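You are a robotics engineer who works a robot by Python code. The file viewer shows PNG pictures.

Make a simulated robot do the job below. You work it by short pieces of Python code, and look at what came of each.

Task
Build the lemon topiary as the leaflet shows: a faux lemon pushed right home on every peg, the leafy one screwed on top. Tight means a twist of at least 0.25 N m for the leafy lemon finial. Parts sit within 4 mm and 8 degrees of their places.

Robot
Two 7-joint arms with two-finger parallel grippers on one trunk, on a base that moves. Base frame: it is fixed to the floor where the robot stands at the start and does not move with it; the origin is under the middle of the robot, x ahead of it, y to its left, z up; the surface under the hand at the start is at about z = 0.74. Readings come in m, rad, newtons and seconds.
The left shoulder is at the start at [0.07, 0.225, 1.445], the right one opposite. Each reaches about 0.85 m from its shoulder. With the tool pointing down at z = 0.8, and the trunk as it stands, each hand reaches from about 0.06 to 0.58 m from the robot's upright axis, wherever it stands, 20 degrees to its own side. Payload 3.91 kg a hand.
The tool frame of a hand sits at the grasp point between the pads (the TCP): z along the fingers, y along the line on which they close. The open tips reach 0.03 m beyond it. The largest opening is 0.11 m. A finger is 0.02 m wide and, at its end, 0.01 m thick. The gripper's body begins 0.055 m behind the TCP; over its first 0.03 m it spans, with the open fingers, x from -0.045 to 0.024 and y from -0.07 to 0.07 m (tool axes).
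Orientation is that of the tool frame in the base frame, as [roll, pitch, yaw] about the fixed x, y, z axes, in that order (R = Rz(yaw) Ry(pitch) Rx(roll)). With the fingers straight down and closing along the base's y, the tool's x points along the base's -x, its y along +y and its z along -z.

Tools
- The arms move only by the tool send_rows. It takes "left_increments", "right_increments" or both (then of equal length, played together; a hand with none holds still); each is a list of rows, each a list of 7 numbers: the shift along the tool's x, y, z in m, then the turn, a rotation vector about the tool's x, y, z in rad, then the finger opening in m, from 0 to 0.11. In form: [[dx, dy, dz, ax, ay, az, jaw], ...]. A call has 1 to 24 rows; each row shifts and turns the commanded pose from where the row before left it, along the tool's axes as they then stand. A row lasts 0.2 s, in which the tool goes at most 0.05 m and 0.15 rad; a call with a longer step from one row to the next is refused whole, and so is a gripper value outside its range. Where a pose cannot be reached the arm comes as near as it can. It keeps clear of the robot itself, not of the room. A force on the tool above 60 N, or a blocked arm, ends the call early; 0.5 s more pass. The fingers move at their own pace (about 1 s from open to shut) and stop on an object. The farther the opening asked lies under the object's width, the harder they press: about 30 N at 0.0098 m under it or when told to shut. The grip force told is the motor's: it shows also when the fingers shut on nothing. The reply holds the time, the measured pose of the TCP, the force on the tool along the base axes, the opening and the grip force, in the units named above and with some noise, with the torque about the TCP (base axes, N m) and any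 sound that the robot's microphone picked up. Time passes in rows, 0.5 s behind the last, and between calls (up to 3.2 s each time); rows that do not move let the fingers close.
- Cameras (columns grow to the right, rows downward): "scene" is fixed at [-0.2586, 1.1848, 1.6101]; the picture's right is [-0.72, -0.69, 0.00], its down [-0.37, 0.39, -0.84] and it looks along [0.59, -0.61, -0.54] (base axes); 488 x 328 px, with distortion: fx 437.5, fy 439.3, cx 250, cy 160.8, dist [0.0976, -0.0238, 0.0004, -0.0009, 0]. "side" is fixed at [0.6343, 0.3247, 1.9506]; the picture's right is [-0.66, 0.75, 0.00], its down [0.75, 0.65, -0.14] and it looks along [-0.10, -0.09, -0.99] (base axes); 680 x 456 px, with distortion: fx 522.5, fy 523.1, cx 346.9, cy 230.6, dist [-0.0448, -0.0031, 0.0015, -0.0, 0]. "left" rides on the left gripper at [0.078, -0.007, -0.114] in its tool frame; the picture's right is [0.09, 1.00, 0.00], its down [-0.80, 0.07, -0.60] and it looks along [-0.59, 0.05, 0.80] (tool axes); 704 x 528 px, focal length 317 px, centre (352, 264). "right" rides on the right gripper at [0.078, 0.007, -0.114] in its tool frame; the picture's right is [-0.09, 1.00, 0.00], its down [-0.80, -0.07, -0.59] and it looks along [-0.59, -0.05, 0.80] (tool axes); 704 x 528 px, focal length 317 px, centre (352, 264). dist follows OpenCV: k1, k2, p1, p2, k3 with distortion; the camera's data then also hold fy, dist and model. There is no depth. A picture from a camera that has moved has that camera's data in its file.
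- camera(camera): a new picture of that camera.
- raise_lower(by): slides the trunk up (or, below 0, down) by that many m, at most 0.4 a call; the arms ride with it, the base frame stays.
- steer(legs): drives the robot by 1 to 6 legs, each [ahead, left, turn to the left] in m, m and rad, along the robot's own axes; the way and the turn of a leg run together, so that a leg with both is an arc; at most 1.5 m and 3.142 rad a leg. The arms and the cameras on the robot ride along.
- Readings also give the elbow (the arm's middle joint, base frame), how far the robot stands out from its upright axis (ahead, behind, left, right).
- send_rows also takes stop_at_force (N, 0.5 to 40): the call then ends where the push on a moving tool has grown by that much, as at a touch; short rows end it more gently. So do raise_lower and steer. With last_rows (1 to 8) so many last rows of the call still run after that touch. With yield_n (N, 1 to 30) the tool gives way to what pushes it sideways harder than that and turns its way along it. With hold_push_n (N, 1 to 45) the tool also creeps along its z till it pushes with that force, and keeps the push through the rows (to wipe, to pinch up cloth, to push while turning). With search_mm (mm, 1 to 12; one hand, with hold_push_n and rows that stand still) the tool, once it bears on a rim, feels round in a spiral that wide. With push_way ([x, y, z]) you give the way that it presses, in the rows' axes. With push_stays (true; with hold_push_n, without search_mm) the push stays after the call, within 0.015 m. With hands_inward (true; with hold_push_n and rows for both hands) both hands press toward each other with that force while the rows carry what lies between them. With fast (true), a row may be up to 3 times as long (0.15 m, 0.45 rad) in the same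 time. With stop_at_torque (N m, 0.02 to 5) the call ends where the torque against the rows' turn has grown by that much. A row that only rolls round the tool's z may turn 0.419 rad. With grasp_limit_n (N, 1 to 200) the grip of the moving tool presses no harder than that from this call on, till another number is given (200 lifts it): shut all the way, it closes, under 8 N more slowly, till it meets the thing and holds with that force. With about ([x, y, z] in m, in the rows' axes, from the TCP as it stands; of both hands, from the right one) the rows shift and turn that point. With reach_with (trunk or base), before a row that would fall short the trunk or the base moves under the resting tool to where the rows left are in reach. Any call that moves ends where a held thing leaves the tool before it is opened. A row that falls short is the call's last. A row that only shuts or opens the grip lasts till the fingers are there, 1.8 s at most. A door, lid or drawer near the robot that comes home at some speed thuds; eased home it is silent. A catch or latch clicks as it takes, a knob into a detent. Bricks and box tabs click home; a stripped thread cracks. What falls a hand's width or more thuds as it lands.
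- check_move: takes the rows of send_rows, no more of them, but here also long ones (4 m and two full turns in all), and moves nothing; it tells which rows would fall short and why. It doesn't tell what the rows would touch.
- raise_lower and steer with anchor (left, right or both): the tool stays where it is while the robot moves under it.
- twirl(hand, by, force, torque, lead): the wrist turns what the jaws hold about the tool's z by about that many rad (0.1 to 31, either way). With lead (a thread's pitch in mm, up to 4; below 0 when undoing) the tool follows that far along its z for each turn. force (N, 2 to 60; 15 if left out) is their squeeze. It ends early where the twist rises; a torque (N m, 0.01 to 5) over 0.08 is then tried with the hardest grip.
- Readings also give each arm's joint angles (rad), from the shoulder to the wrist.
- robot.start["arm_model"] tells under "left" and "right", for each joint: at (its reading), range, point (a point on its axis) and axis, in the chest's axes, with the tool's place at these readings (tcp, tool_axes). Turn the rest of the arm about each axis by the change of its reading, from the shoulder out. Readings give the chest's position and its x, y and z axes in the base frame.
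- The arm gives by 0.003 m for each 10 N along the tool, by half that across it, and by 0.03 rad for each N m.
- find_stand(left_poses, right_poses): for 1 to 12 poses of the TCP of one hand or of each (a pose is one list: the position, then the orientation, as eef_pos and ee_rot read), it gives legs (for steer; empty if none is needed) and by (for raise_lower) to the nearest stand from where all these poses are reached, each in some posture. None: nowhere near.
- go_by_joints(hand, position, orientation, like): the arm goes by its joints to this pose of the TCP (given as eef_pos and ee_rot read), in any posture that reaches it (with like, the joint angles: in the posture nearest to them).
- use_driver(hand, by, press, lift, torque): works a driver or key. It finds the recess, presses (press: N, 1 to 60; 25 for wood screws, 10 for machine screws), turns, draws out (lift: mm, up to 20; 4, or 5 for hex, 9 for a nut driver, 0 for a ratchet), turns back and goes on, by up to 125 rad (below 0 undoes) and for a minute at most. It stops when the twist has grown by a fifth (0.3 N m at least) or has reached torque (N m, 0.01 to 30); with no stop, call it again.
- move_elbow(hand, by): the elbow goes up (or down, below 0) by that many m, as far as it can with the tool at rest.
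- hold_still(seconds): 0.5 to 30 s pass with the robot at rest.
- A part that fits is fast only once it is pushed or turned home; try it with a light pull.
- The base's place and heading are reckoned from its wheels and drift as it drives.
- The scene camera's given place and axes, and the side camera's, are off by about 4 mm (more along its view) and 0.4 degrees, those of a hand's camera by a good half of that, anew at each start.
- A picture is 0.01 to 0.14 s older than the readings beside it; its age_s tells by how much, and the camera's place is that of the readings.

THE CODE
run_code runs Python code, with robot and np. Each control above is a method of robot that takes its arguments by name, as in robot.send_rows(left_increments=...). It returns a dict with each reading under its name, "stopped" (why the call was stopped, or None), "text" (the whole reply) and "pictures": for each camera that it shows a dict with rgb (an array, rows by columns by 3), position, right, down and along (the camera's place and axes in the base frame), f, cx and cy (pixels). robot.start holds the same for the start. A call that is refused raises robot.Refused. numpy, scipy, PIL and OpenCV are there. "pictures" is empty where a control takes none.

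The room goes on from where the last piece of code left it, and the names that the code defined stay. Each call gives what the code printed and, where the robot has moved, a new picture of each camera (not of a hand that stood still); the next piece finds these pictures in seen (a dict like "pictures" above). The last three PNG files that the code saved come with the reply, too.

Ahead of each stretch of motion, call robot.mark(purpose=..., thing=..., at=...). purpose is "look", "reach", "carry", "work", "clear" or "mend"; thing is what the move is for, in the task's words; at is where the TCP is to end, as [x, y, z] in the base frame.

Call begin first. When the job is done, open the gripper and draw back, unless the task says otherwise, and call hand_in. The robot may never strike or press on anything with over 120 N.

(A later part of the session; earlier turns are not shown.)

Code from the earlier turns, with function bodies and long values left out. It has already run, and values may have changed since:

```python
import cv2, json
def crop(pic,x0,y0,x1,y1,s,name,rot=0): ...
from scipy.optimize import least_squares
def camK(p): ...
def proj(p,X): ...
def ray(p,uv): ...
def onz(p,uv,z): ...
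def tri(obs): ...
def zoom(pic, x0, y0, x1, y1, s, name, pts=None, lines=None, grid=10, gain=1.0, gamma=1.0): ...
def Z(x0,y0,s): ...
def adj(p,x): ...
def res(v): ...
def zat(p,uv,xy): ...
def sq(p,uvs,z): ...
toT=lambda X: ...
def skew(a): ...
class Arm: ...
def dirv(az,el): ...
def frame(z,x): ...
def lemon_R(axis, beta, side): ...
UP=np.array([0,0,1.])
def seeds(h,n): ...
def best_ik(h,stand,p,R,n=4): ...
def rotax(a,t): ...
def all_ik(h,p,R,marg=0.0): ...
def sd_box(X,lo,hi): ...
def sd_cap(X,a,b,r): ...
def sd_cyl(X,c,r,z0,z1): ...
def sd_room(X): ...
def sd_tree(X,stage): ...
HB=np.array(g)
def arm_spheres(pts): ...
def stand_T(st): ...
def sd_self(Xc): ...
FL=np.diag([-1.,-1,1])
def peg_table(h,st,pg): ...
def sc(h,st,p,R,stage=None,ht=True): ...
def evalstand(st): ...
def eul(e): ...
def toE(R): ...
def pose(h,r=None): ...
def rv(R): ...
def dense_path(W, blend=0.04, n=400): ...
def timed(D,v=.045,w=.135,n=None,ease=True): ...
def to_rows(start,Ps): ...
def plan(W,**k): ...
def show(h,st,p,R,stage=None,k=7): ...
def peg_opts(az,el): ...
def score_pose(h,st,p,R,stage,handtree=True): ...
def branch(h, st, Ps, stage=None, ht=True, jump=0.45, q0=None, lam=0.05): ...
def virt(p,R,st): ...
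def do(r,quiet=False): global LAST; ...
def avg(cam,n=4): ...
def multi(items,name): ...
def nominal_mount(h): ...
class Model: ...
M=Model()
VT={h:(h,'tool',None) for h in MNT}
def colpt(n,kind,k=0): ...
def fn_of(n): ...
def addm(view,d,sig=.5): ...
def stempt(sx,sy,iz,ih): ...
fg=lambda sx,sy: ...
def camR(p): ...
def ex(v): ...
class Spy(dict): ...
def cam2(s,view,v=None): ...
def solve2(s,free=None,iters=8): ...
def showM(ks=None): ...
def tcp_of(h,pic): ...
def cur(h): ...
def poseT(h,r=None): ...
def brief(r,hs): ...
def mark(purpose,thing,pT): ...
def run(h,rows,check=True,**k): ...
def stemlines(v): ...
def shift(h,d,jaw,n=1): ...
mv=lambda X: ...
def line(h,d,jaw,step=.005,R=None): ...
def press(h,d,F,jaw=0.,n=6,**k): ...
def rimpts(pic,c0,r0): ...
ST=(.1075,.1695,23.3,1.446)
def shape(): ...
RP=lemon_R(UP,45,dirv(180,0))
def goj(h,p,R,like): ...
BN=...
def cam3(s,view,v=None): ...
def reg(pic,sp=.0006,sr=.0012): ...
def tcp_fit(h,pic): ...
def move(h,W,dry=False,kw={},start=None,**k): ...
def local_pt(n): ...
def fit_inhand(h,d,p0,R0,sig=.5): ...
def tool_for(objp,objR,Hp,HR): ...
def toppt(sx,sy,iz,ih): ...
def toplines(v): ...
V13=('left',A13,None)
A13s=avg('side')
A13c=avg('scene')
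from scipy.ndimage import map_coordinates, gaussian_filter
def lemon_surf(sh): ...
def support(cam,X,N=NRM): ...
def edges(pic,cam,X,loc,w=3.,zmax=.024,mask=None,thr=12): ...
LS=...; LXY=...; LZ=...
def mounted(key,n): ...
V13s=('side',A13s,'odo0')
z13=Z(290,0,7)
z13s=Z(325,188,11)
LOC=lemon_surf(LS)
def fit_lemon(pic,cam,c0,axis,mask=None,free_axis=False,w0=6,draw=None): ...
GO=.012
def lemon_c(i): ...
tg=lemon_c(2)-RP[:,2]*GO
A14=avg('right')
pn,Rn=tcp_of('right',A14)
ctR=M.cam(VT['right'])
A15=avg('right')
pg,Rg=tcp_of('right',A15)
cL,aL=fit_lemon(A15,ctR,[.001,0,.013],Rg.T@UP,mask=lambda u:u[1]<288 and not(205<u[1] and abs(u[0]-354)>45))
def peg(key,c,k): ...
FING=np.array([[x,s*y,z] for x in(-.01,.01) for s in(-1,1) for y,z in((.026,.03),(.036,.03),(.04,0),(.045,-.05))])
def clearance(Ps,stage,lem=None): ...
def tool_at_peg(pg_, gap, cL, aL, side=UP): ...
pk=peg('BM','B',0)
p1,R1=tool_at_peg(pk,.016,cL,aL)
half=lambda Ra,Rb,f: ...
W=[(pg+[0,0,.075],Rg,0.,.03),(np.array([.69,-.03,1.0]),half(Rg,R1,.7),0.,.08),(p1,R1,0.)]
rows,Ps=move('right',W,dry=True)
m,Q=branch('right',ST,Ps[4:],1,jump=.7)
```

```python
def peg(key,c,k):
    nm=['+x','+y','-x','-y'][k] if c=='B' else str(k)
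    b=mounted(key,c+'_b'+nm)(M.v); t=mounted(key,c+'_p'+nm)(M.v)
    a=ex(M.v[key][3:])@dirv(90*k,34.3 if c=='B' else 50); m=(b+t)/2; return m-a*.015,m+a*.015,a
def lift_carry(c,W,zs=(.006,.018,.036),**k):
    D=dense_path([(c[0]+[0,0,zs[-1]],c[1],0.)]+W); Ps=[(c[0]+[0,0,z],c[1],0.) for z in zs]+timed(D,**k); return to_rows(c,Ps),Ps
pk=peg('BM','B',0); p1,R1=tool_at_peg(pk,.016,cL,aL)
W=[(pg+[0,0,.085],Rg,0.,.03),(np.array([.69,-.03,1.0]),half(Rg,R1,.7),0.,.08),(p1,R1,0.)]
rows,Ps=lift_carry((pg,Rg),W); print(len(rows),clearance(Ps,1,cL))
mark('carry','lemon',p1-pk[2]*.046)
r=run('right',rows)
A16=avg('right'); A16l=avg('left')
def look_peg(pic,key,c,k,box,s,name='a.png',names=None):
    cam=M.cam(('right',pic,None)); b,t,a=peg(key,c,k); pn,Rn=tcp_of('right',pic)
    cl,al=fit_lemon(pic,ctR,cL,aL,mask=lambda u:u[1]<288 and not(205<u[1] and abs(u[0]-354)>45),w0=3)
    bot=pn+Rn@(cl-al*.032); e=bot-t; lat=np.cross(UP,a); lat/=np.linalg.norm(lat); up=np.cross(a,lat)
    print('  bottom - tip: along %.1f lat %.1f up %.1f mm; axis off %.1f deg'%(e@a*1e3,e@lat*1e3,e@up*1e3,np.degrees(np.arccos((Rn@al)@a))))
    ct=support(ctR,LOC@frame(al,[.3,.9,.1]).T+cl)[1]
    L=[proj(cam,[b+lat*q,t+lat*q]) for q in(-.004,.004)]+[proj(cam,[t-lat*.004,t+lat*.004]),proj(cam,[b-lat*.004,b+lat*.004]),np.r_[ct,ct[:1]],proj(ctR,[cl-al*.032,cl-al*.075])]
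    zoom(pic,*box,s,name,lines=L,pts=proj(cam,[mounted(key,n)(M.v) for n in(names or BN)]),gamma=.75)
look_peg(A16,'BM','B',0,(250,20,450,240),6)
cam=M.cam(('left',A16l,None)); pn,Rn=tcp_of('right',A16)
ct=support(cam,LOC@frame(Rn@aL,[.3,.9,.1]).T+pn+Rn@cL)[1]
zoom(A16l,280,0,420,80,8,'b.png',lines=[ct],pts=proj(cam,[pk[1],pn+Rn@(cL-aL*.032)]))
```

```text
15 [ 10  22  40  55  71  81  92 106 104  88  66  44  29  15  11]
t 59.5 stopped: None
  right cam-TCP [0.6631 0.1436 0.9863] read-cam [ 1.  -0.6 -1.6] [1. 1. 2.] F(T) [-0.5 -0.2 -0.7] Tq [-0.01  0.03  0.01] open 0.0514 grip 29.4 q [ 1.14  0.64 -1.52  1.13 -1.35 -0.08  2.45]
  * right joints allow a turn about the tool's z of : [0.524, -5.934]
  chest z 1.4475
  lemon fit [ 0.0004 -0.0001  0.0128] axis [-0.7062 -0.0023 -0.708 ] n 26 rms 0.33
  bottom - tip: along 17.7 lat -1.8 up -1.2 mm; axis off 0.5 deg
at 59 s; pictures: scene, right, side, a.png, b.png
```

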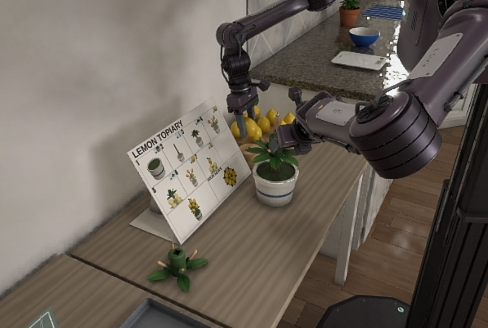

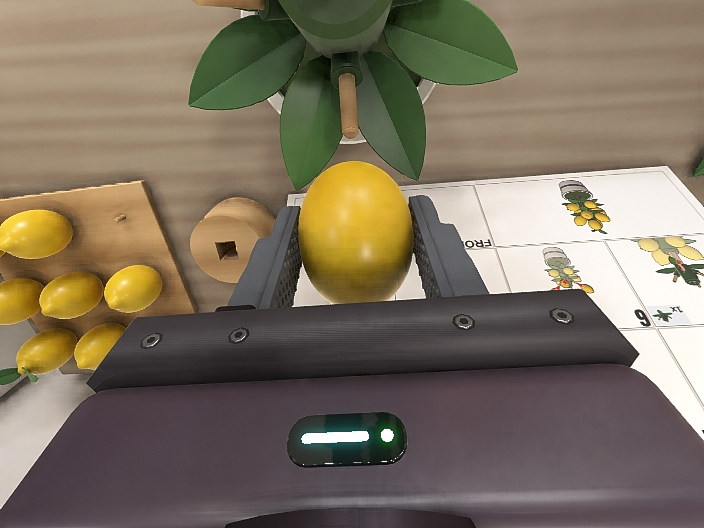

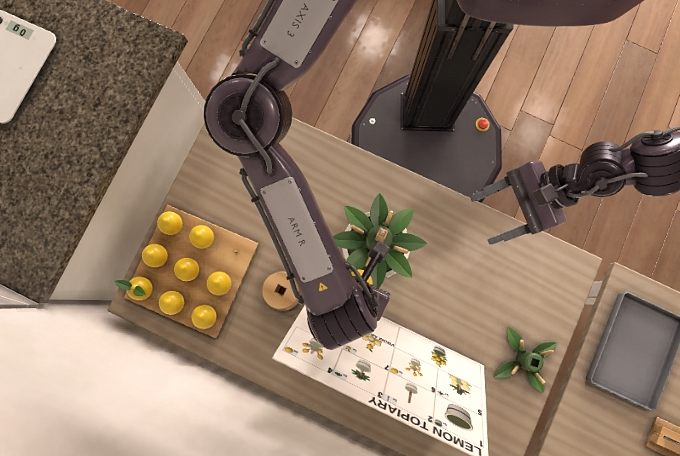

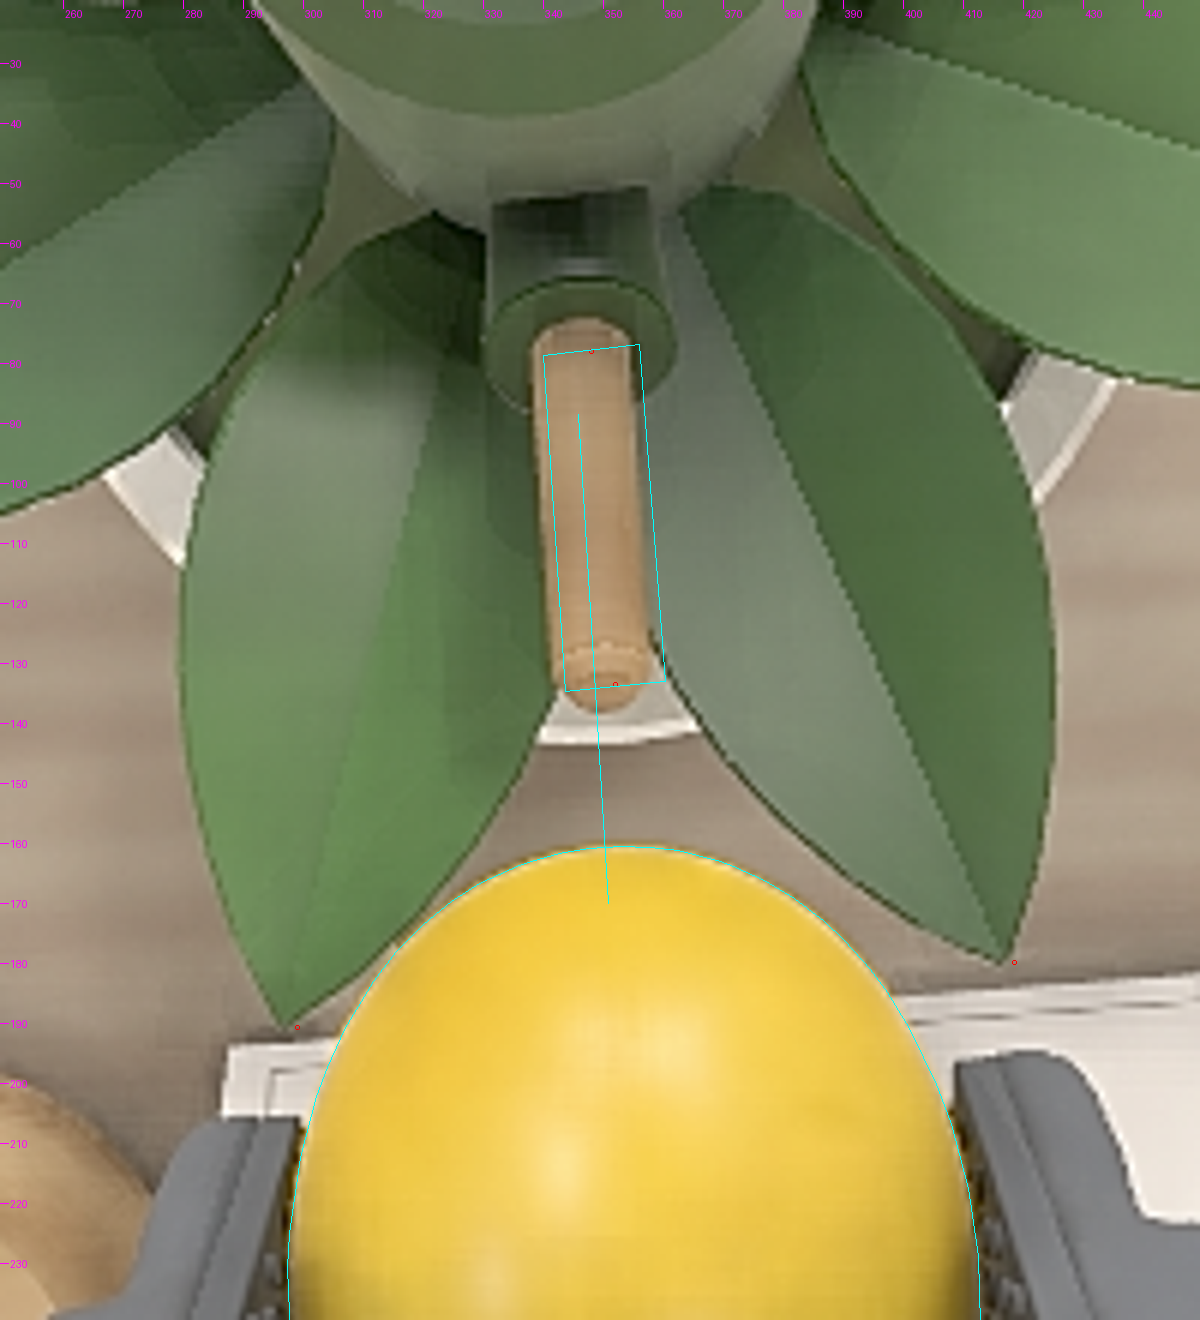

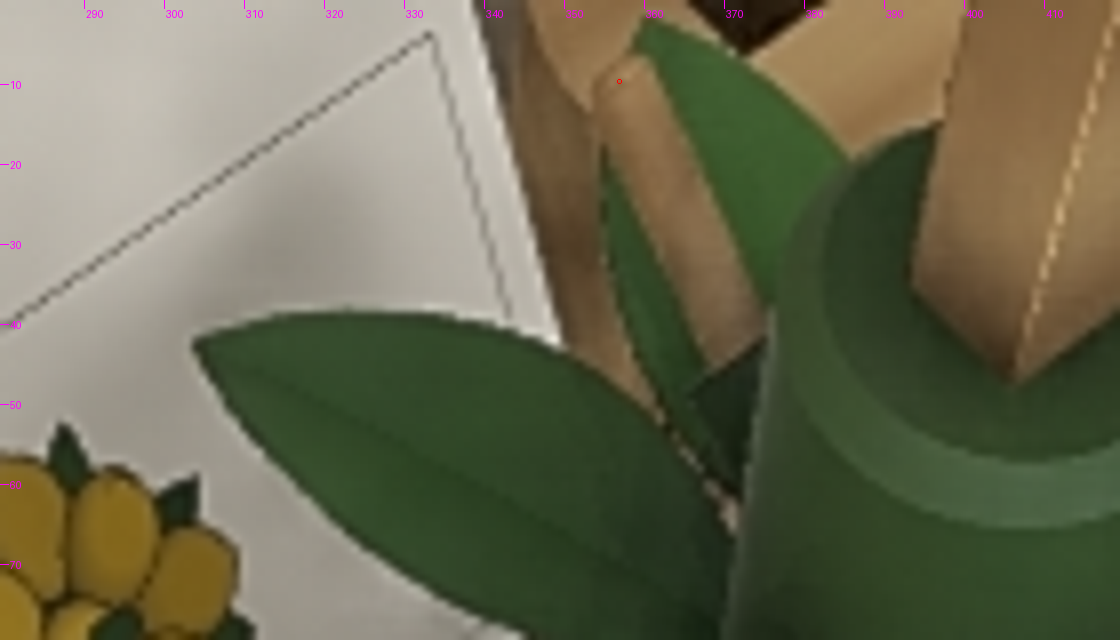

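```python
def up_crop(pic,u,r,s=4):
    x0,y0=int(u[0])-r,int(u[1])-r
    if x0<0 or y0<0 or x0+2*r>pic['rgb'].shape[1] or y0+2*r>pic['rgb'].shape[0]: return None
    im=cv2.resize(pic['rgb'][y0:y0+2*r,x0:x0+2*r].astype(np.float32),None,fx=s,fy=s,interpolation=cv2.INTER_CUBIC)
    yy,xx=np.mgrid[:2*r*s,:2*r*s]; return im,(xx+.5)/s-.5+x0,(yy+.5)/s-.5+y0
def leaf_tip(pic,u,d):
    o=up_crop(pic,u,9)
    if o is None: return None
    im,X,Y=o; g=(im[...,1]-im[...,0])/(im.sum(2)/3+10); al=(X-u[0])*d[0]+(Y-u[1])*d[1]; la=-(X-u[0])*d[1]+(Y-u[1])*d[0]
    ins=g[(al<-5)&(al>-8)&(abs(la)<2.5)]; out=g[(al>5)&(abs(la)<5)]
    if len(out)==0 or np.median(ins)<.08 or np.percentile(out,90)>.04: return None
    m=(g>(np.median(ins)*.45+np.median(out)*.55))&(abs(la)<7)&(al<5)
    n,lab=cv2.connectedComponents(m.astype(np.uint8))
    if n<2: return None
    m=lab==np.bincount(lab[m]).argmax(); top=al[m].max(); k=m&(al>top-1.0)
    if abs(top)>4.6: return None
    return u+d*(top+.4)+np.array([-d[1],d[0]])*la[k].mean()
def peg_line(pic,cam,b,t):
    img=pic['rgb'].astype(np.float32); out=[]
    ub,ut=proj(cam,[b,t]); d=(ut-ub)/np.linalg.norm(ut-ub); n=np.array([-d[1],d[0]]); rp=.004*cam['f']/np.linalg.norm(t-cam['position'])
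    s=np.arange(-rp-7,rp+7,.25)
    for f in(.3,.45,.6,.75):
        u=proj(cam,b+(t-b)*f)[0]; v=0
        for k in(-1,0,1):
            P_=u+np.outer(s,n)+k*d; v=v+np.stack([map_coordinates(img[...,ch],[P_[:,1],P_[:,0]],order=1) for ch in range(3)],-1)/3
        w=(v[:,0]-v[:,1])/(v.mean(1)+10); th=(np.median(w[abs(s)<rp*.4])+min(w[:8].mean(),0)/2+min(w[-8:].mean(),0)/2)/2
        m=w>th
        if m[:3].any() or m[-3:].any() or not m.any(): continue
        lo,hi=s[m].min(),s[m].max()
        if abs((hi-lo)/2-rp)<2: out.append((f,n,u@n+(lo+hi)/2))
    return out
def collar_fit(pic,key,c,k,h='right',skip=()):
    cam=M.cam((h,pic,None)); x0=M.v[key]; F=[]
    for j in range(8 if c=='B' else 4):
        if j in skip: continue
        n='%s_l%d'%(c,j); X=mounted(key,n)(M.v); Xi=X+(x0[:3]-X)*[.1,.1,0]
        if (X-cam['position'])@cam['along']<.03: continue
        u,ui=proj(cam,[X,Xi])
        if u[1]>280: continue
        q=leaf_tip(pic,u,(u-ui)/np.linalg.norm(u-ui))
        if q is not None: F.append((n,q))
    PL=peg_line(pic,cam,*peg(key,c,k)[:2]) if k is not None else []
    def f(x):
        v={**M.v,key:x0+x}; r=[]
        for n,q in F: r+=list((proj(cam,mounted(key,n)(v))[0]-q)/.7)
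        M.v[key]=x0+x
        if PL: b,t,a=peg(key,c,k)
        M.v[key]=x0
        r+=[(proj(cam,b+(t-b)*ff)[0]@n-s)/.6 for ff,n,s in PL]
        return np.r_[r,x[:2]/.0015,x[2]/.001,x[3:5]/.005,x[5]/.015]
    s=least_squares(f,np.zeros(6),loss='soft_l1',x_scale=[.001]*3+[.01]*3)
    print('  collar fit: leaves',[n for n,_ in F],'peg',len(PL),'d',np.round(s.x[:3]*1e3,1),np.round(np.degrees(s.x[3:]),1),'rms',np.round(np.std(s.fun[:-6]),2) if len(s.fun)>6 else None)
    return x0+s.x,[q for _,q in F]
def aim(pic,key,c,k,box=(180,0,530,240),s=3,skip=()):
    global cL
    xf,qs=collar_fit(pic,key,c,k,skip=skip); M.v['now']=xf; b,t,a=peg('now',c,k); cam=M.cam(('right',pic,None)); pn,Rn=tcp_of('right',pic)
    cl,al=fit_lemon(pic,ctR,cL,aL,mask=lambda u:u[1]<288 and not(205<u[1] and abs(u[0]-354)>45),w0=3)
    cl=(cl+cL)/2
    e=pn+Rn@(cl-al*.032)-t; lat=np.cross(UP,a); lat/=np.linalg.norm(lat); up=np.cross(a,lat)
    print('  bottom - tip: along %.1f lat %.1f up %.1f mm; axis off %.1f deg'%(e@a*1e3,e@lat*1e3,e@up*1e3,np.degrees(np.arccos((Rn@al)@a))))
    ct=support(ctR,LOC@frame(al,[.3,.9,.1]).T+cl)[1]
    L=[proj(cam,[b+lat*q,t+lat*q]) for q in(-.004,.004)]+[proj(cam,[t-lat*.004,t+lat*.004]),np.r_[ct,ct[:1]],proj(ctR,[cl-al*.032,cl-al*.075])]
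    zoom(pic,*box,s,'a.png',lines=L,pts=qs or None,gamma=.75); del M.v['now']
    return e,a,(b,t)
e,a,bt=aim(A16,'BM','B',0)
```

```text
collar fit: leaves ['B_l0', 'B_l1', 'B_l2', 'B_l3'] peg 4 d [-0.7 -0.7  1.2] [-0.1 -0.  -0.2] rms 0.23
  lemon fit [ 0.0004 -0.0001  0.0128] axis [-0.7062 -0.0023 -0.708 ] n 26 rms 0.33
  bottom - tip: along 17.6 lat -0.8 up -2.5 mm; axis off 0.4 deg
at 59 s; pictures: a.png
```

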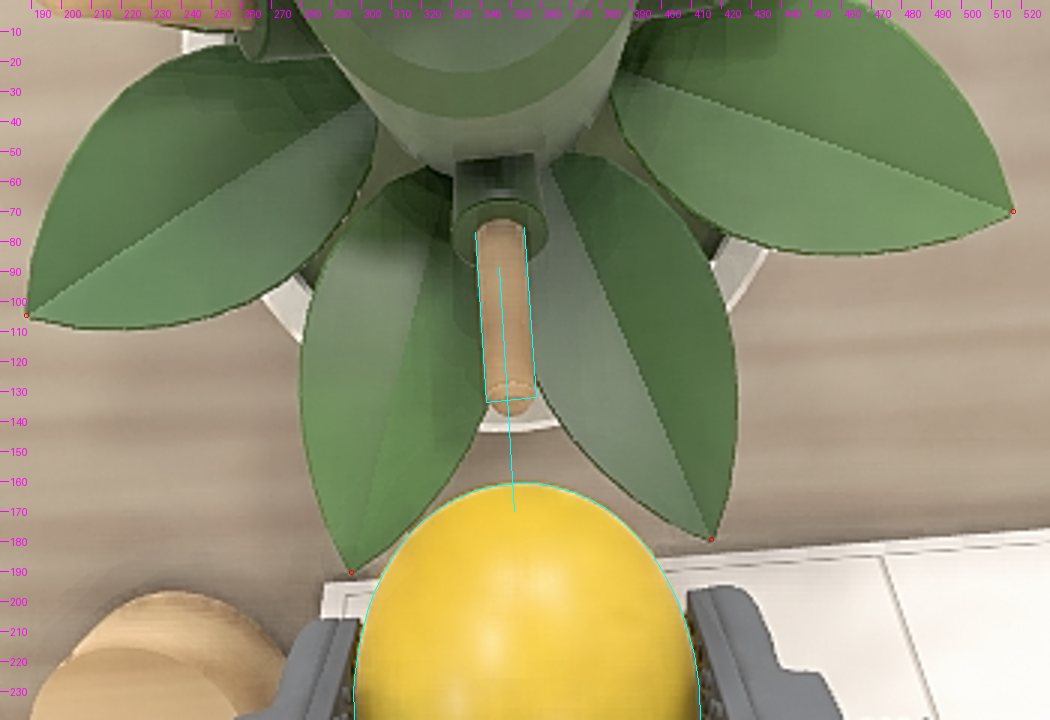

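```python
def slide_on(e,a,F=5,extra=.004,upb=.0005,**k):
    lat=np.cross(UP,a); lat/=np.linalg.norm(lat); up=np.cross(a,lat)
    al=e@a; side=e-al*a+up*upb; first=min(.008,al-.004); R=cur('right')[1]
    rows=line('right',-side-a*first,0.,.005,R)+line('right',-a*(al-first+.030+extra),0.,.004,R)
    return run('right',rows,stop_at_force=F,**k)
def depth(bt,a):
    pn,Rn=cur('right'); e=pn+Rn@(cL-aL*.032)-bt[0]; lat=np.cross(UP,a); lat/=np.linalg.norm(lat); up=np.cross(a,lat)
    print('  bottom - boss: along %.1f lat %.1f up %.1f mm'%(e@a*1e3,e@lat*1e3,e@up*1e3))
mark('work','lemon',p1-pk[2]*.046)
r=slide_on(e,a); depth(bt,a)
```

```text
t 62.8 stopped: stopped in row 13 (right hand): the force on the tool changed by as much as was asked; the commanded pose now lies on the row's line, as far along as the tool got
  right cam-TCP [0.6225 0.1446 0.962 ] read-cam [-1.   0.5 -1.1] [ 1.  3. -1.] F(T) [ 0.4 -0.2  0.2] Tq [-0.01 -0.02  0.  ] open 0.0514 grip 29.8 q [ 1.06  0.68 -1.51  1.27 -1.3  -0.14  2.53]
  * right joints allow a turn about the tool's z of : [0.524, -5.934]
  * stopped in row 13 (right hand) : the force on the tool changed by as much as was asked; the commanded pose now lies on the row's line, as far along as the tool got
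  chest z 1.4475
  bottom - boss: along 0.5 lat -0.1 up 0.4 mm
at 63 s; pictures: scene, right, side
```

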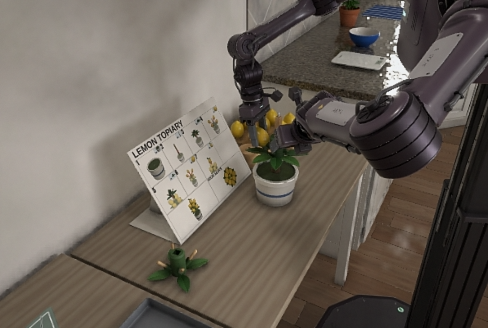

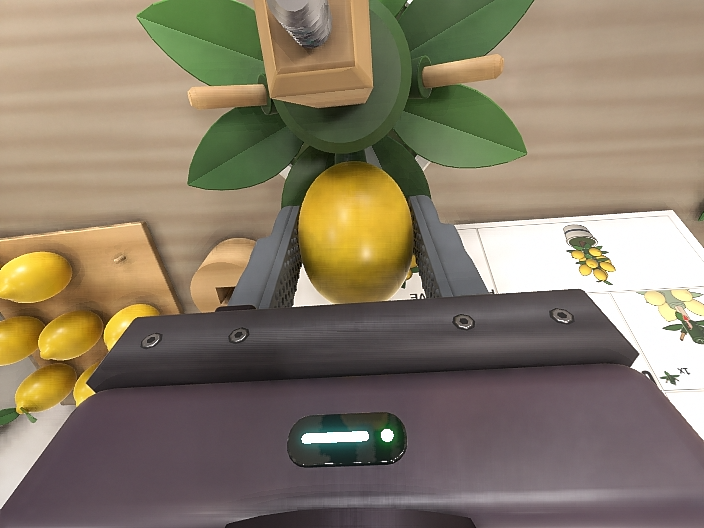

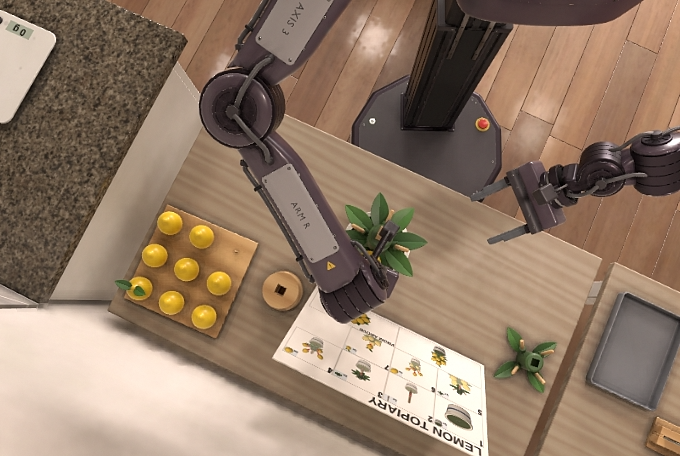

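```python
def flow(a,b,box):
    x0,y0,x1,y1=box; f=lambda p:(lambda g:(g-gaussian_filter(g,4)))(np.log(p['rgb'][y0:y1,x0:x1].astype(np.float32).mean(2)+10))
    A,B=f(a),f(b); w=np.eye(2,3,dtype=np.float32)
    try: cc,w=cv2.findTransformECC(A,B,w,cv2.MOTION_TRANSLATION,(3,60,1e-5))
    except Exception: return None
    return np.round(w[:,2],2).tolist()
def watch(ref):
    b=avg('left',3); print('  left cam shift px: leaves',flow(ref,b,(340,110,490,185)),'pot',flow(ref,b,(325,170,430,205)),'leaflet',flow(ref,b,(40,110,220,200))); return b
b=watch(A16l)
r=press('right',-a,7,n=6); depth(bt,a); b=watch(A16l)
```

```text
left cam shift px: leaves [0.47999998927116394, 0.7900000214576721] pot [-0.27000001072883606, 0.1899999976158142] leaflet [-0.2800000011920929, 0.14000000059604645]
t 64.2 stopped: None
  right cam-TCP [0.6216 0.1455 0.9623] read-cam [ 0.3 -0.1 -0.2] [ 1. -1. -0.] F(T) [4.1 0.3 5.2] Tq [ 0.01  0.01 -0.02] open 0.0514 grip 30.4 q [ 1.06  0.68 -1.51  1.28 -1.3  -0.15  2.54]
  * left_mean force : [0.25, 0.1, -0.21]
  * right_mean force : [3.35, 1.2, 4.33]
  * right joints allow a turn about the tool's z of : [0.524, -5.934]
  chest z 1.4475
  moved along 0.5 mm
  bottom - boss: along -0.1 lat 0.9 up 1.1 mm
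  left cam shift px: leaves [0.7200000286102295, 0.8500000238418579] pot [-0.20999999344348907, 0.27000001072883606] leaflet [-0.28999999165534973, 0.1599999964237213]
at 64 s; pictures: scene, side
```

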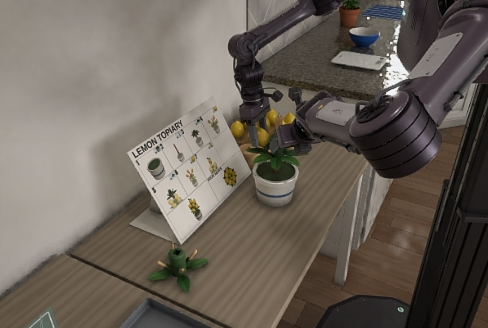

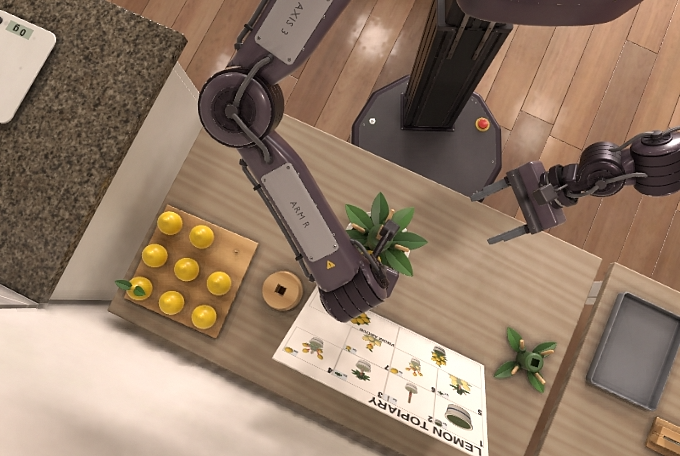

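```python
r=press('right',a,3,n=5); depth(bt,a); b=watch(A16l)
A17=avg('right'); zoom(A17,270,90,440,230,6,'a.png',gamma=.7)
```

```text
t 65.6 stopped: None
  right cam-TCP [0.6282 0.1458 0.9666] read-cam [-0.  -1.2 -0.3] [-1. -0.  1.] F(T) [-0.4  0.2 -0.9] Tq [-0.04 -0.03 -0.01] open 0.0514 grip 30.6 q [ 1.07  0.67 -1.51  1.25 -1.31 -0.14  2.52]
  * left_mean force : [-0.22, -0.08, 0.02]
  * right_mean force : [0.54, 0.19, 0.11]
  * right joints allow a turn about the tool's z of : [0.524, -5.934]
  chest z 1.4475
  moved along 7.9 mm
  bottom - boss: along 7.8 lat 1.1 up 1.0 mm
  left cam shift px: leaves [0.5299999713897705, 0.550000011920929] pot [-0.0, 0.2199999988079071] leaflet [-0.03999999910593033, 0.15000000596046448]
at 66 s; pictures: scene, right, side, a.png
```

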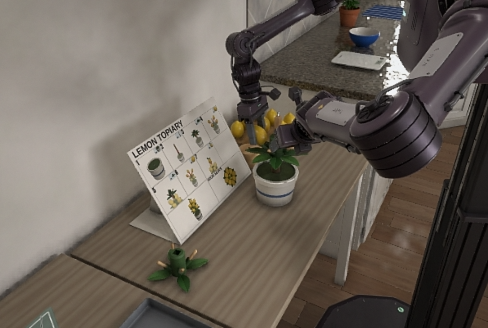

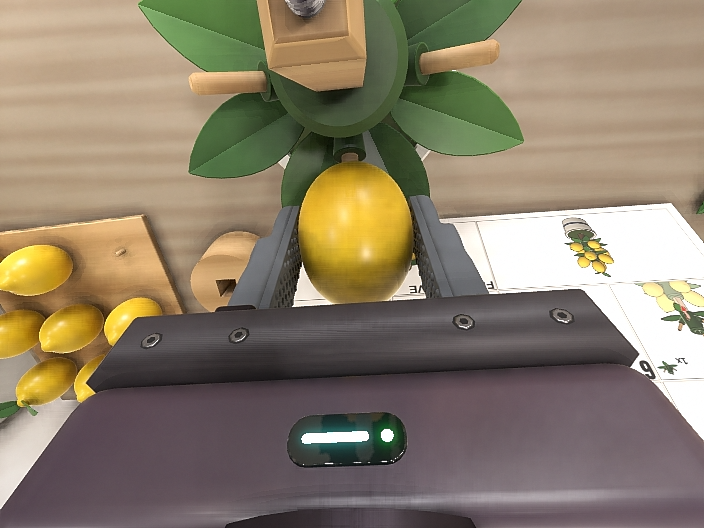

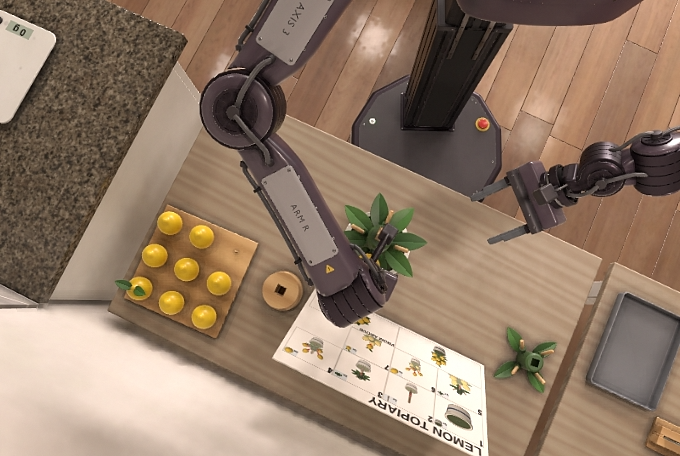

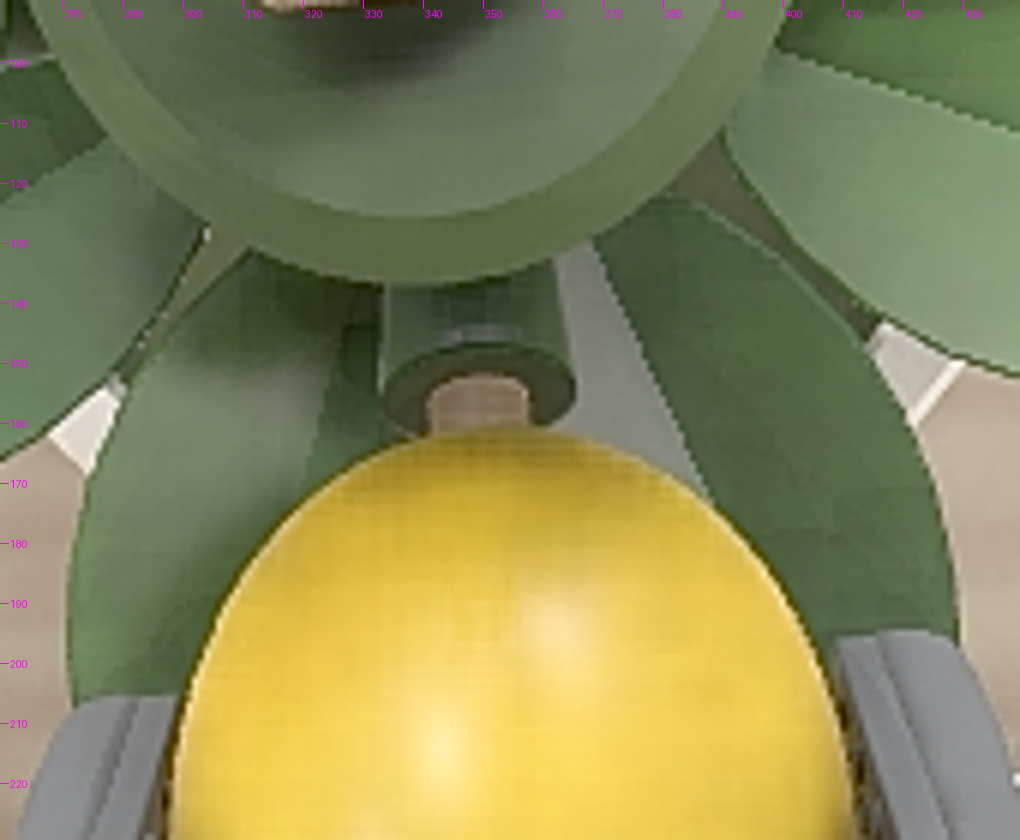

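```python
still=lambda n,j=0.:[[0,0,0,0,0,0,j]]*n
r=run('right',line('right',-a*.0075,0.,.004)+line('right',-a*.0045,0.,.0015)+still(3),check=False); depth(bt,a); b=watch(A16l)
A18=avg('right'); zoom(A18,270,110,440,230,5,'a.png',gamma=.7)
```

```text
t 67.2 stopped: None
  right cam-TCP [0.621  0.1462 0.9628] read-cam [ 0.7 -0.9 -0.9] [ 0. -1.  0.] F(T) [4.9 0.1 6.1] Tq [ 0.04 -0.   -0.03] open 0.0514 grip 30.3 q [ 1.05  0.68 -1.5   1.28 -1.3  -0.15  2.54]
  * left_mean force : [0.13, -0.01, 0.38]
  * right_mean force : [4.56, 1.61, 5.66]
  * right joints allow a turn about the tool's z of : [0.524, -5.934]
  chest z 1.4475
  bottom - boss: along -0.3 lat 1.6 up 1.8 mm
  left cam shift px: leaves [0.4399999976158142, 2.009999990463257] pot [-0.20999999344348907, 1.399999976158142] leaflet [1.2699999809265137, 1.5]
at 67 s; pictures: scene, right, side, a.png
```

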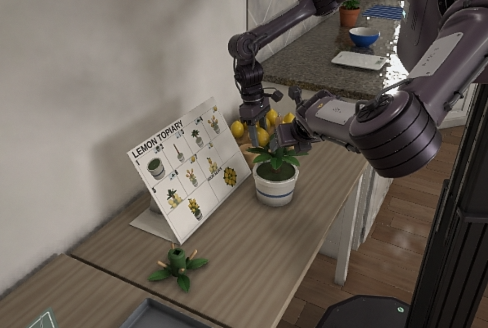

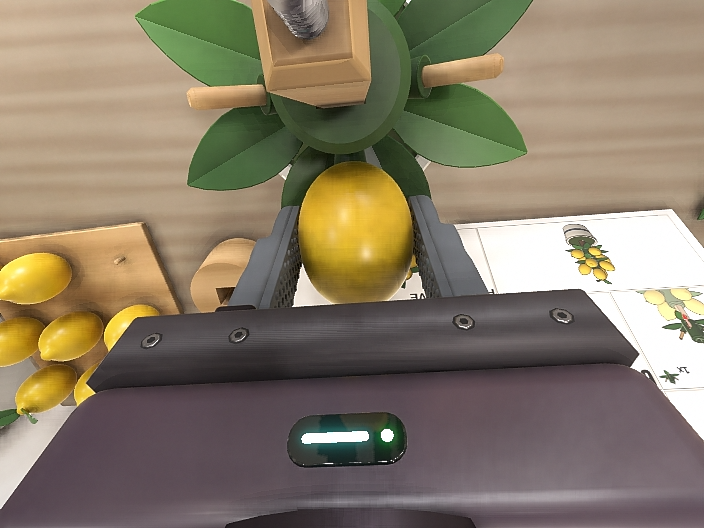

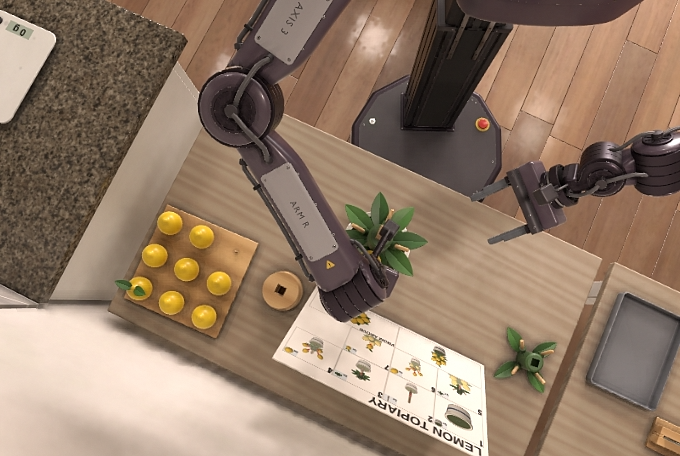

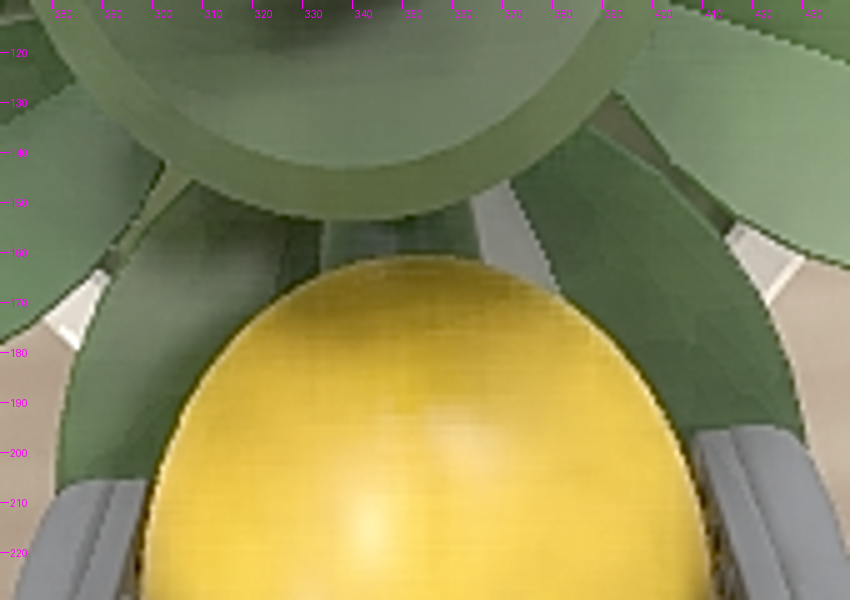

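```python
A18s=avg('side'); A18l=b
r=run('right',line('right',-a*.0035,0.,.0012)+still(3),check=False); depth(bt,a); b=watch(A18l)
A19=avg('right'); A19s=avg('side'); print('side leaves',flow(A18s,A19s,(385,195,430,250)),'right: collar',flow(A18,A19,(400,40,540,175)),'table',flow(A18,A19,(480,200,680,290)),'lemon',flow(A18,A19,(315,150,395,190)))
```

```text
t 68.5 stopped: None
  right cam-TCP [0.6194 0.1454 0.9613] read-cam [ 1.9 -0.2  0.7] [-0. -0. -0.] F(T) [ 8.  -0.1  8.4] Tq [ 0.05 -0.11 -0.05] open 0.0514 grip 29.4 q [ 1.05  0.69 -1.5   1.29 -1.3  -0.16  2.54]
  * left_mean force : [-0.14, -0.25, 0.03]
  * right_mean force : [7.61, 2.4, 8.47]
  * right joints allow a turn about the tool's z of : [0.524, -5.934]
  chest z 1.4483
  bottom - boss: along -2.4 lat 0.8 up 1.3 mm
  left cam shift px: leaves [0.09000000357627869, 0.2199999988079071] pot [0.05999999865889549, 0.07999999821186066] leaflet [0.05999999865889549, 0.05999999865889549]
side leaves [0.14000000059604645, -0.23000000417232513] right: collar [-0.019999999552965164, -0.2800000011920929] table [-0.05000000074505806, -0.800000011920929] lemon [0.03999999910593033, 0.009999999776482582]
at 69 s; pictures: scene, side
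```

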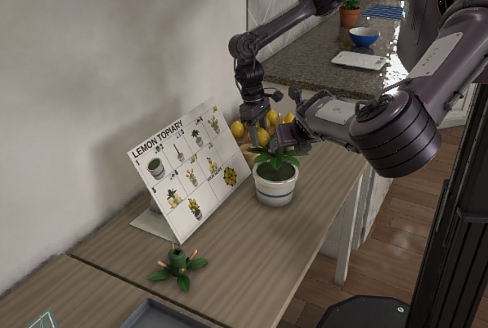

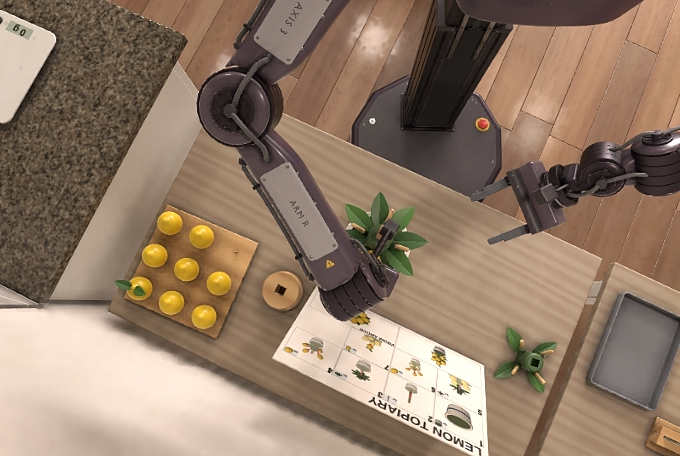

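```python
r=run('right',line('right',-a*.0055-UP*.001,0.,.002)+still(3),check=False); b=watch(A18l)
A20=avg('right'); A20s=avg('side'); print('side leaves',flow(A18s,A20s,(385,195,430,250)),'right: collar',flow(A18,A20,(400,40,540,175)),'hub',flow(A18,A20,(300,125,400,158)),'lemon',flow(A18,A20,(315,163,395,200)))
print([l for l in r['text'].split('\n') if 'sound' in l or 'hear' in l or 'click' in l])
```

```text
t 70.0 stopped: None
  right cam-TCP [0.6199 0.1471 0.961 ] read-cam [ 1.3 -2.4 -0.8] [ 0. -1.  3.] F(T) [13.7 -1.7 18.9] Tq [-0.03 -0.12  0.04] open 0.0514 grip 30.0 q [ 1.05  0.69 -1.5   1.3  -1.29 -0.17  2.55]
  * left_mean force : [0.2, -0.11, 0.03]
  * right_mean force : [13.41, 2.51, 17.9]
  * right joints allow a turn about the tool's z of : [0.524, -5.934]
  chest z 1.4484
  left cam shift px: leaves [0.0, 0.5600000023841858] pot [0.05000000074505806, 0.30000001192092896] leaflet [-0.17000000178813934, 0.2199999988079071]
side leaves [0.4300000071525574, -0.27000001072883606] right: collar [0.12999999523162842, -1.0700000524520874] hub [0.05000000074505806, 0.47999998927116394] lemon [-0.0, -0.18000000715255737]
[]
at 70 s; pictures: scene, side
```

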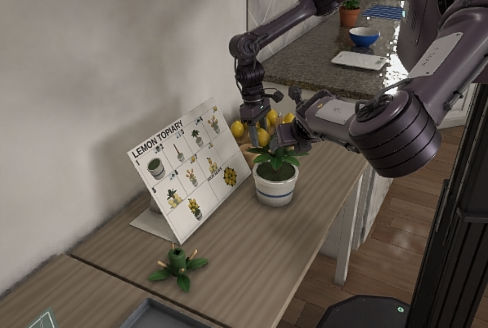

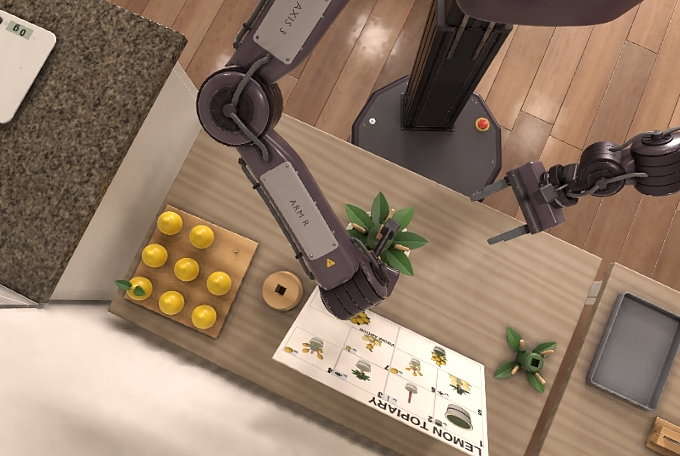

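```python
r=run('right',line('right',a*.011+UP*.001,0.,.004),check=False)
r=press('right',a,3,n=4); depth(bt,a)
A21=avg('right'); print('hub',flow(A18,A21,(300,115,400,158)))
zoom(A21,270,110,440,230,4,'a.png',gamma=.7)
```

```text
t 70.8 stopped: None
  right cam-TCP [0.6216 0.1467 0.9619] read-cam [-0.7 -1.6 -0.9] [ 2. -1. -1.] F(T) [ 3.1 -0.1  2.1] Tq [-0.01 -0.07 -0.01] open 0.0514 grip 30.0 q [ 1.05  0.68 -1.5   1.28 -1.3  -0.16  2.53]
  * right joints allow a turn about the tool's z of : [0.524, -5.934]
  chest z 1.4473
t 72.1 stopped: None
  right cam-TCP [0.627  0.1458 0.9634] read-cam [1.6 0.6 1.4] [-1.  1.  1.] F(T) [ 0.   0.7 -0.6] Tq [-0.03 -0.04 -0.02] open 0.0514 grip 30.0 q [ 1.06  0.67 -1.5   1.25 -1.31 -0.14  2.52]
  * left_mean force : [-0.06, -0.01, -0.3]
  * right_mean force : [0.58, 0.02, -0.22]
  * right joints allow a turn about the tool's z of : [0.524, -5.934]
  chest z 1.4475
  moved along 5.3 mm
  bottom - boss: along 5.0 lat 1.1 up -1.0 mm
hub [1.25, -1.4800000190734863]
at 72 s; pictures: scene, right, side, a.png
```

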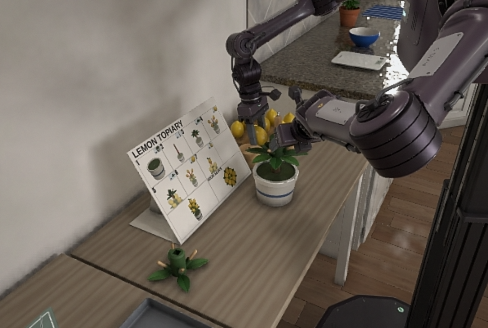

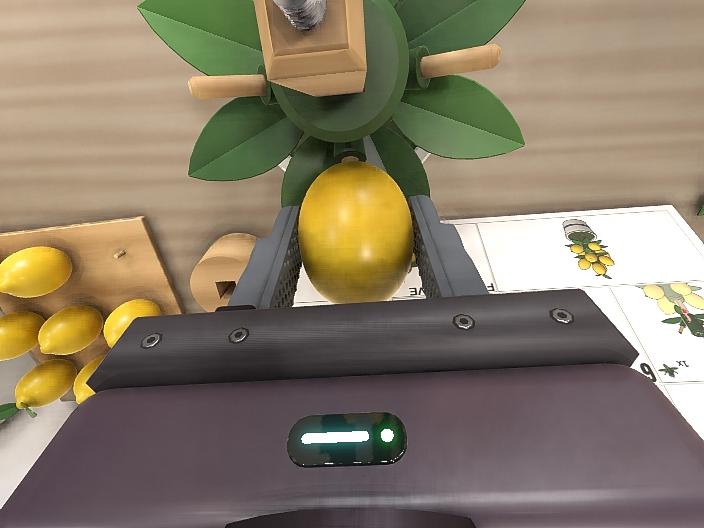

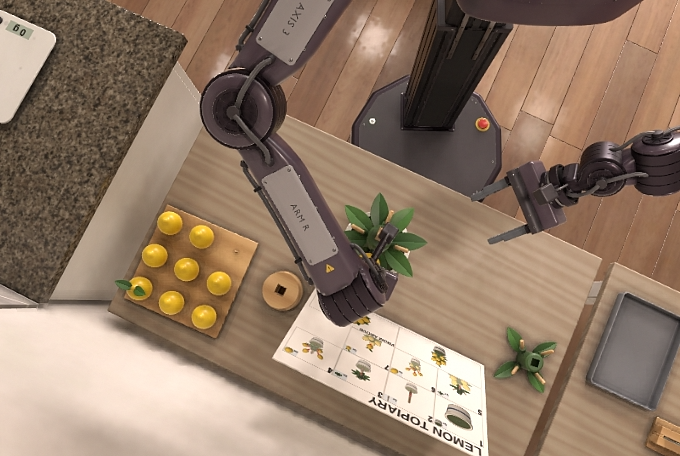

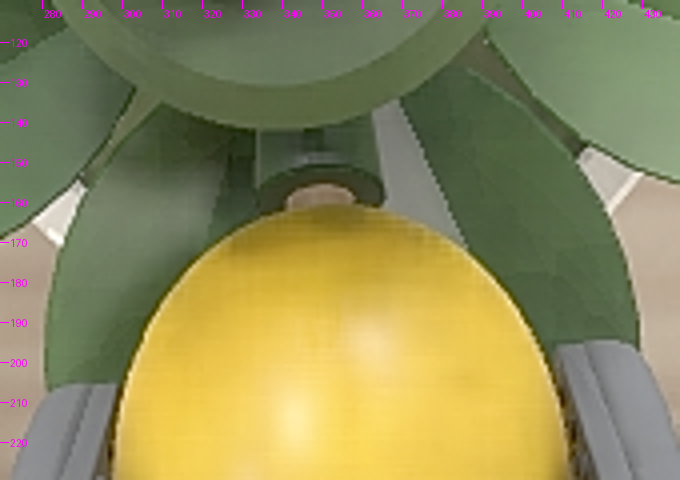

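```python
mark('work','lemon',p1-pk[2]*.046)
r=run('right',line('right',-a*.009,0.,.003)+still(1),check=False); depth(bt,a)
A22=avg('right'); print('collar vs seated picture',flow(A18,A22,(400,40,540,175)),flow(A18,A22,(300,125,400,158)))
c0=cur('right'); cl0=cur('left')
def pre_lemon(i,R,d=.085): return lemon_c(i)-R[:,2]*(GO+d)
def retreat_path(c0,R,i,via,jaw=.068):
    W=[(c0[0],c0[1],jaw),(c0[0]-c0[1][:,2]*.075,c0[1],jaw,.025)]+[(np.array(v[0]),half(c0[1],R,v[1]),jaw,.08) for v in via]+[(pre_lemon(i,R)+[0,0,.01],R,jaw,.04),(lemon_c(i)-R[:,2]*(GO+.045),R,jaw)]
    return W
W=retreat_path(c0,RP,1,[([.64,-.04,1.02],.35)])
Ps=timed(dense_path(W)); print(len(Ps),clearance(Ps,2)); print(robot.check_move(right_increments=to_rows(c0,Ps))['text'])
# following carry to the left peg
pgx=lemon_c(1)-RP[:,2]*GO; pk2=peg('BM','B',1)
for phi in(0,25,-20):
    up=UP-pk2[2]*pk2[2][2]; up/=np.linalg.norm(up); sd=up*np.cos(np.radians(phi))+np.cross(up,pk2[2])*np.sin(np.radians(phi))
    p2,R2=tool_at_peg(pk2,.016,cL,aL,sd)
    W2=[(pgx,RP,0),(pgx+[0,0,.1],RP,0.,.03),(np.array([.68,-.02,1.05]),half(RP,R2,.5),0.,.08),(np.array([.66,.22,1.05]),half(RP,R2,.9),0.,.08),(p2,R2,0.,0),(p2-pk2[2]*.05,R2,0.)]
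    P2=timed(dense_path(W2),v=.025,w=.08,ease=False); m,Q=branch('right',ST,P2,1,jump=.6); print(phi,np.round(-R2[:,2],2),m,Q[[0,len(Q)//2,-3,-1]] if m>-5 else (Q,len(P2)))
    print('  ',robot.check_move(right_increments=to_rows(c0,W[1:]+W2))['text'])
```

```text
t 73.1 stopped: None
  right cam-TCP [0.6212 0.1467 0.962 ] read-cam [ 1.  -1.4 -0.9] [ 2. -1.  1.] F(T) [ 3.9 -0.3  4.5] Tq [-0.03  0.01  0.02] open 0.0514 grip 29.9 q [ 1.05  0.68 -1.5   1.28 -1.3  -0.16  2.53]
  * right joints allow a turn about the tool's z of : [0.524, -5.934]
  chest z 1.4476
  bottom - boss: along -0.6 lat 2.0 up 1.0 mm
collar vs seated picture [-0.7300000190734863, 0.019999999552965164] [-0.6100000143051147, 0.18000000715255737]
14 [-32   2  17  14  13  44  73  77  99 128 118  90  63  50]
every row is in reach
0 [0.   0.19 0.98] 0.2972230417443469 [[-0.0232  0.9082 -0.8515  0.872   0.2578 -0.0318  1.49  ]
 [ 1.2544  1.3073 -1.7176  1.8406 -0.8855 -0.4     1.5232]
 [ 1.5516  0.1717 -2.2684  1.4321 -1.0589  0.0937  1.6887]
 [ 1.44    0.3116 -2.1956  1.4589 -1.0854 -0.0525  1.5893]]
   every row is in reach
25 [-0.3   0.22  0.93] 0.2914029068950956 [[-0.0934  0.3168  0.6593  0.8496 -0.3984 -0.1266  0.0993]
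 [-0.1656  0.2348  0.18    1.9532 -0.3418 -1.3817 -0.0993]
 [ 0.2354  0.288  -0.8045  1.6569 -0.0183 -1.713  -0.0993]
 [ 0.1463  0.3734 -0.7625  1.6857 -0.0314 -1.622  -0.0993]]
   every row is in reach
-20 [0.24 0.21 0.95] 0.23873251941098128 [[-0.0746  0.8745 -0.7098  0.8754  0.2119 -0.0123  1.3907]
 [ 1.3509  1.2883 -1.788   1.7448 -0.9381 -0.1683  1.3907]
 [ 1.4311  0.173  -2.1303  1.162  -1.2273  0.3088  1.192 ]
 [ 1.4142  0.2543 -2.2029  1.2313 -1.1349  0.2792  1.192 ]]
   every row is in reach
at 73 s; pictures: scene, right, side
```

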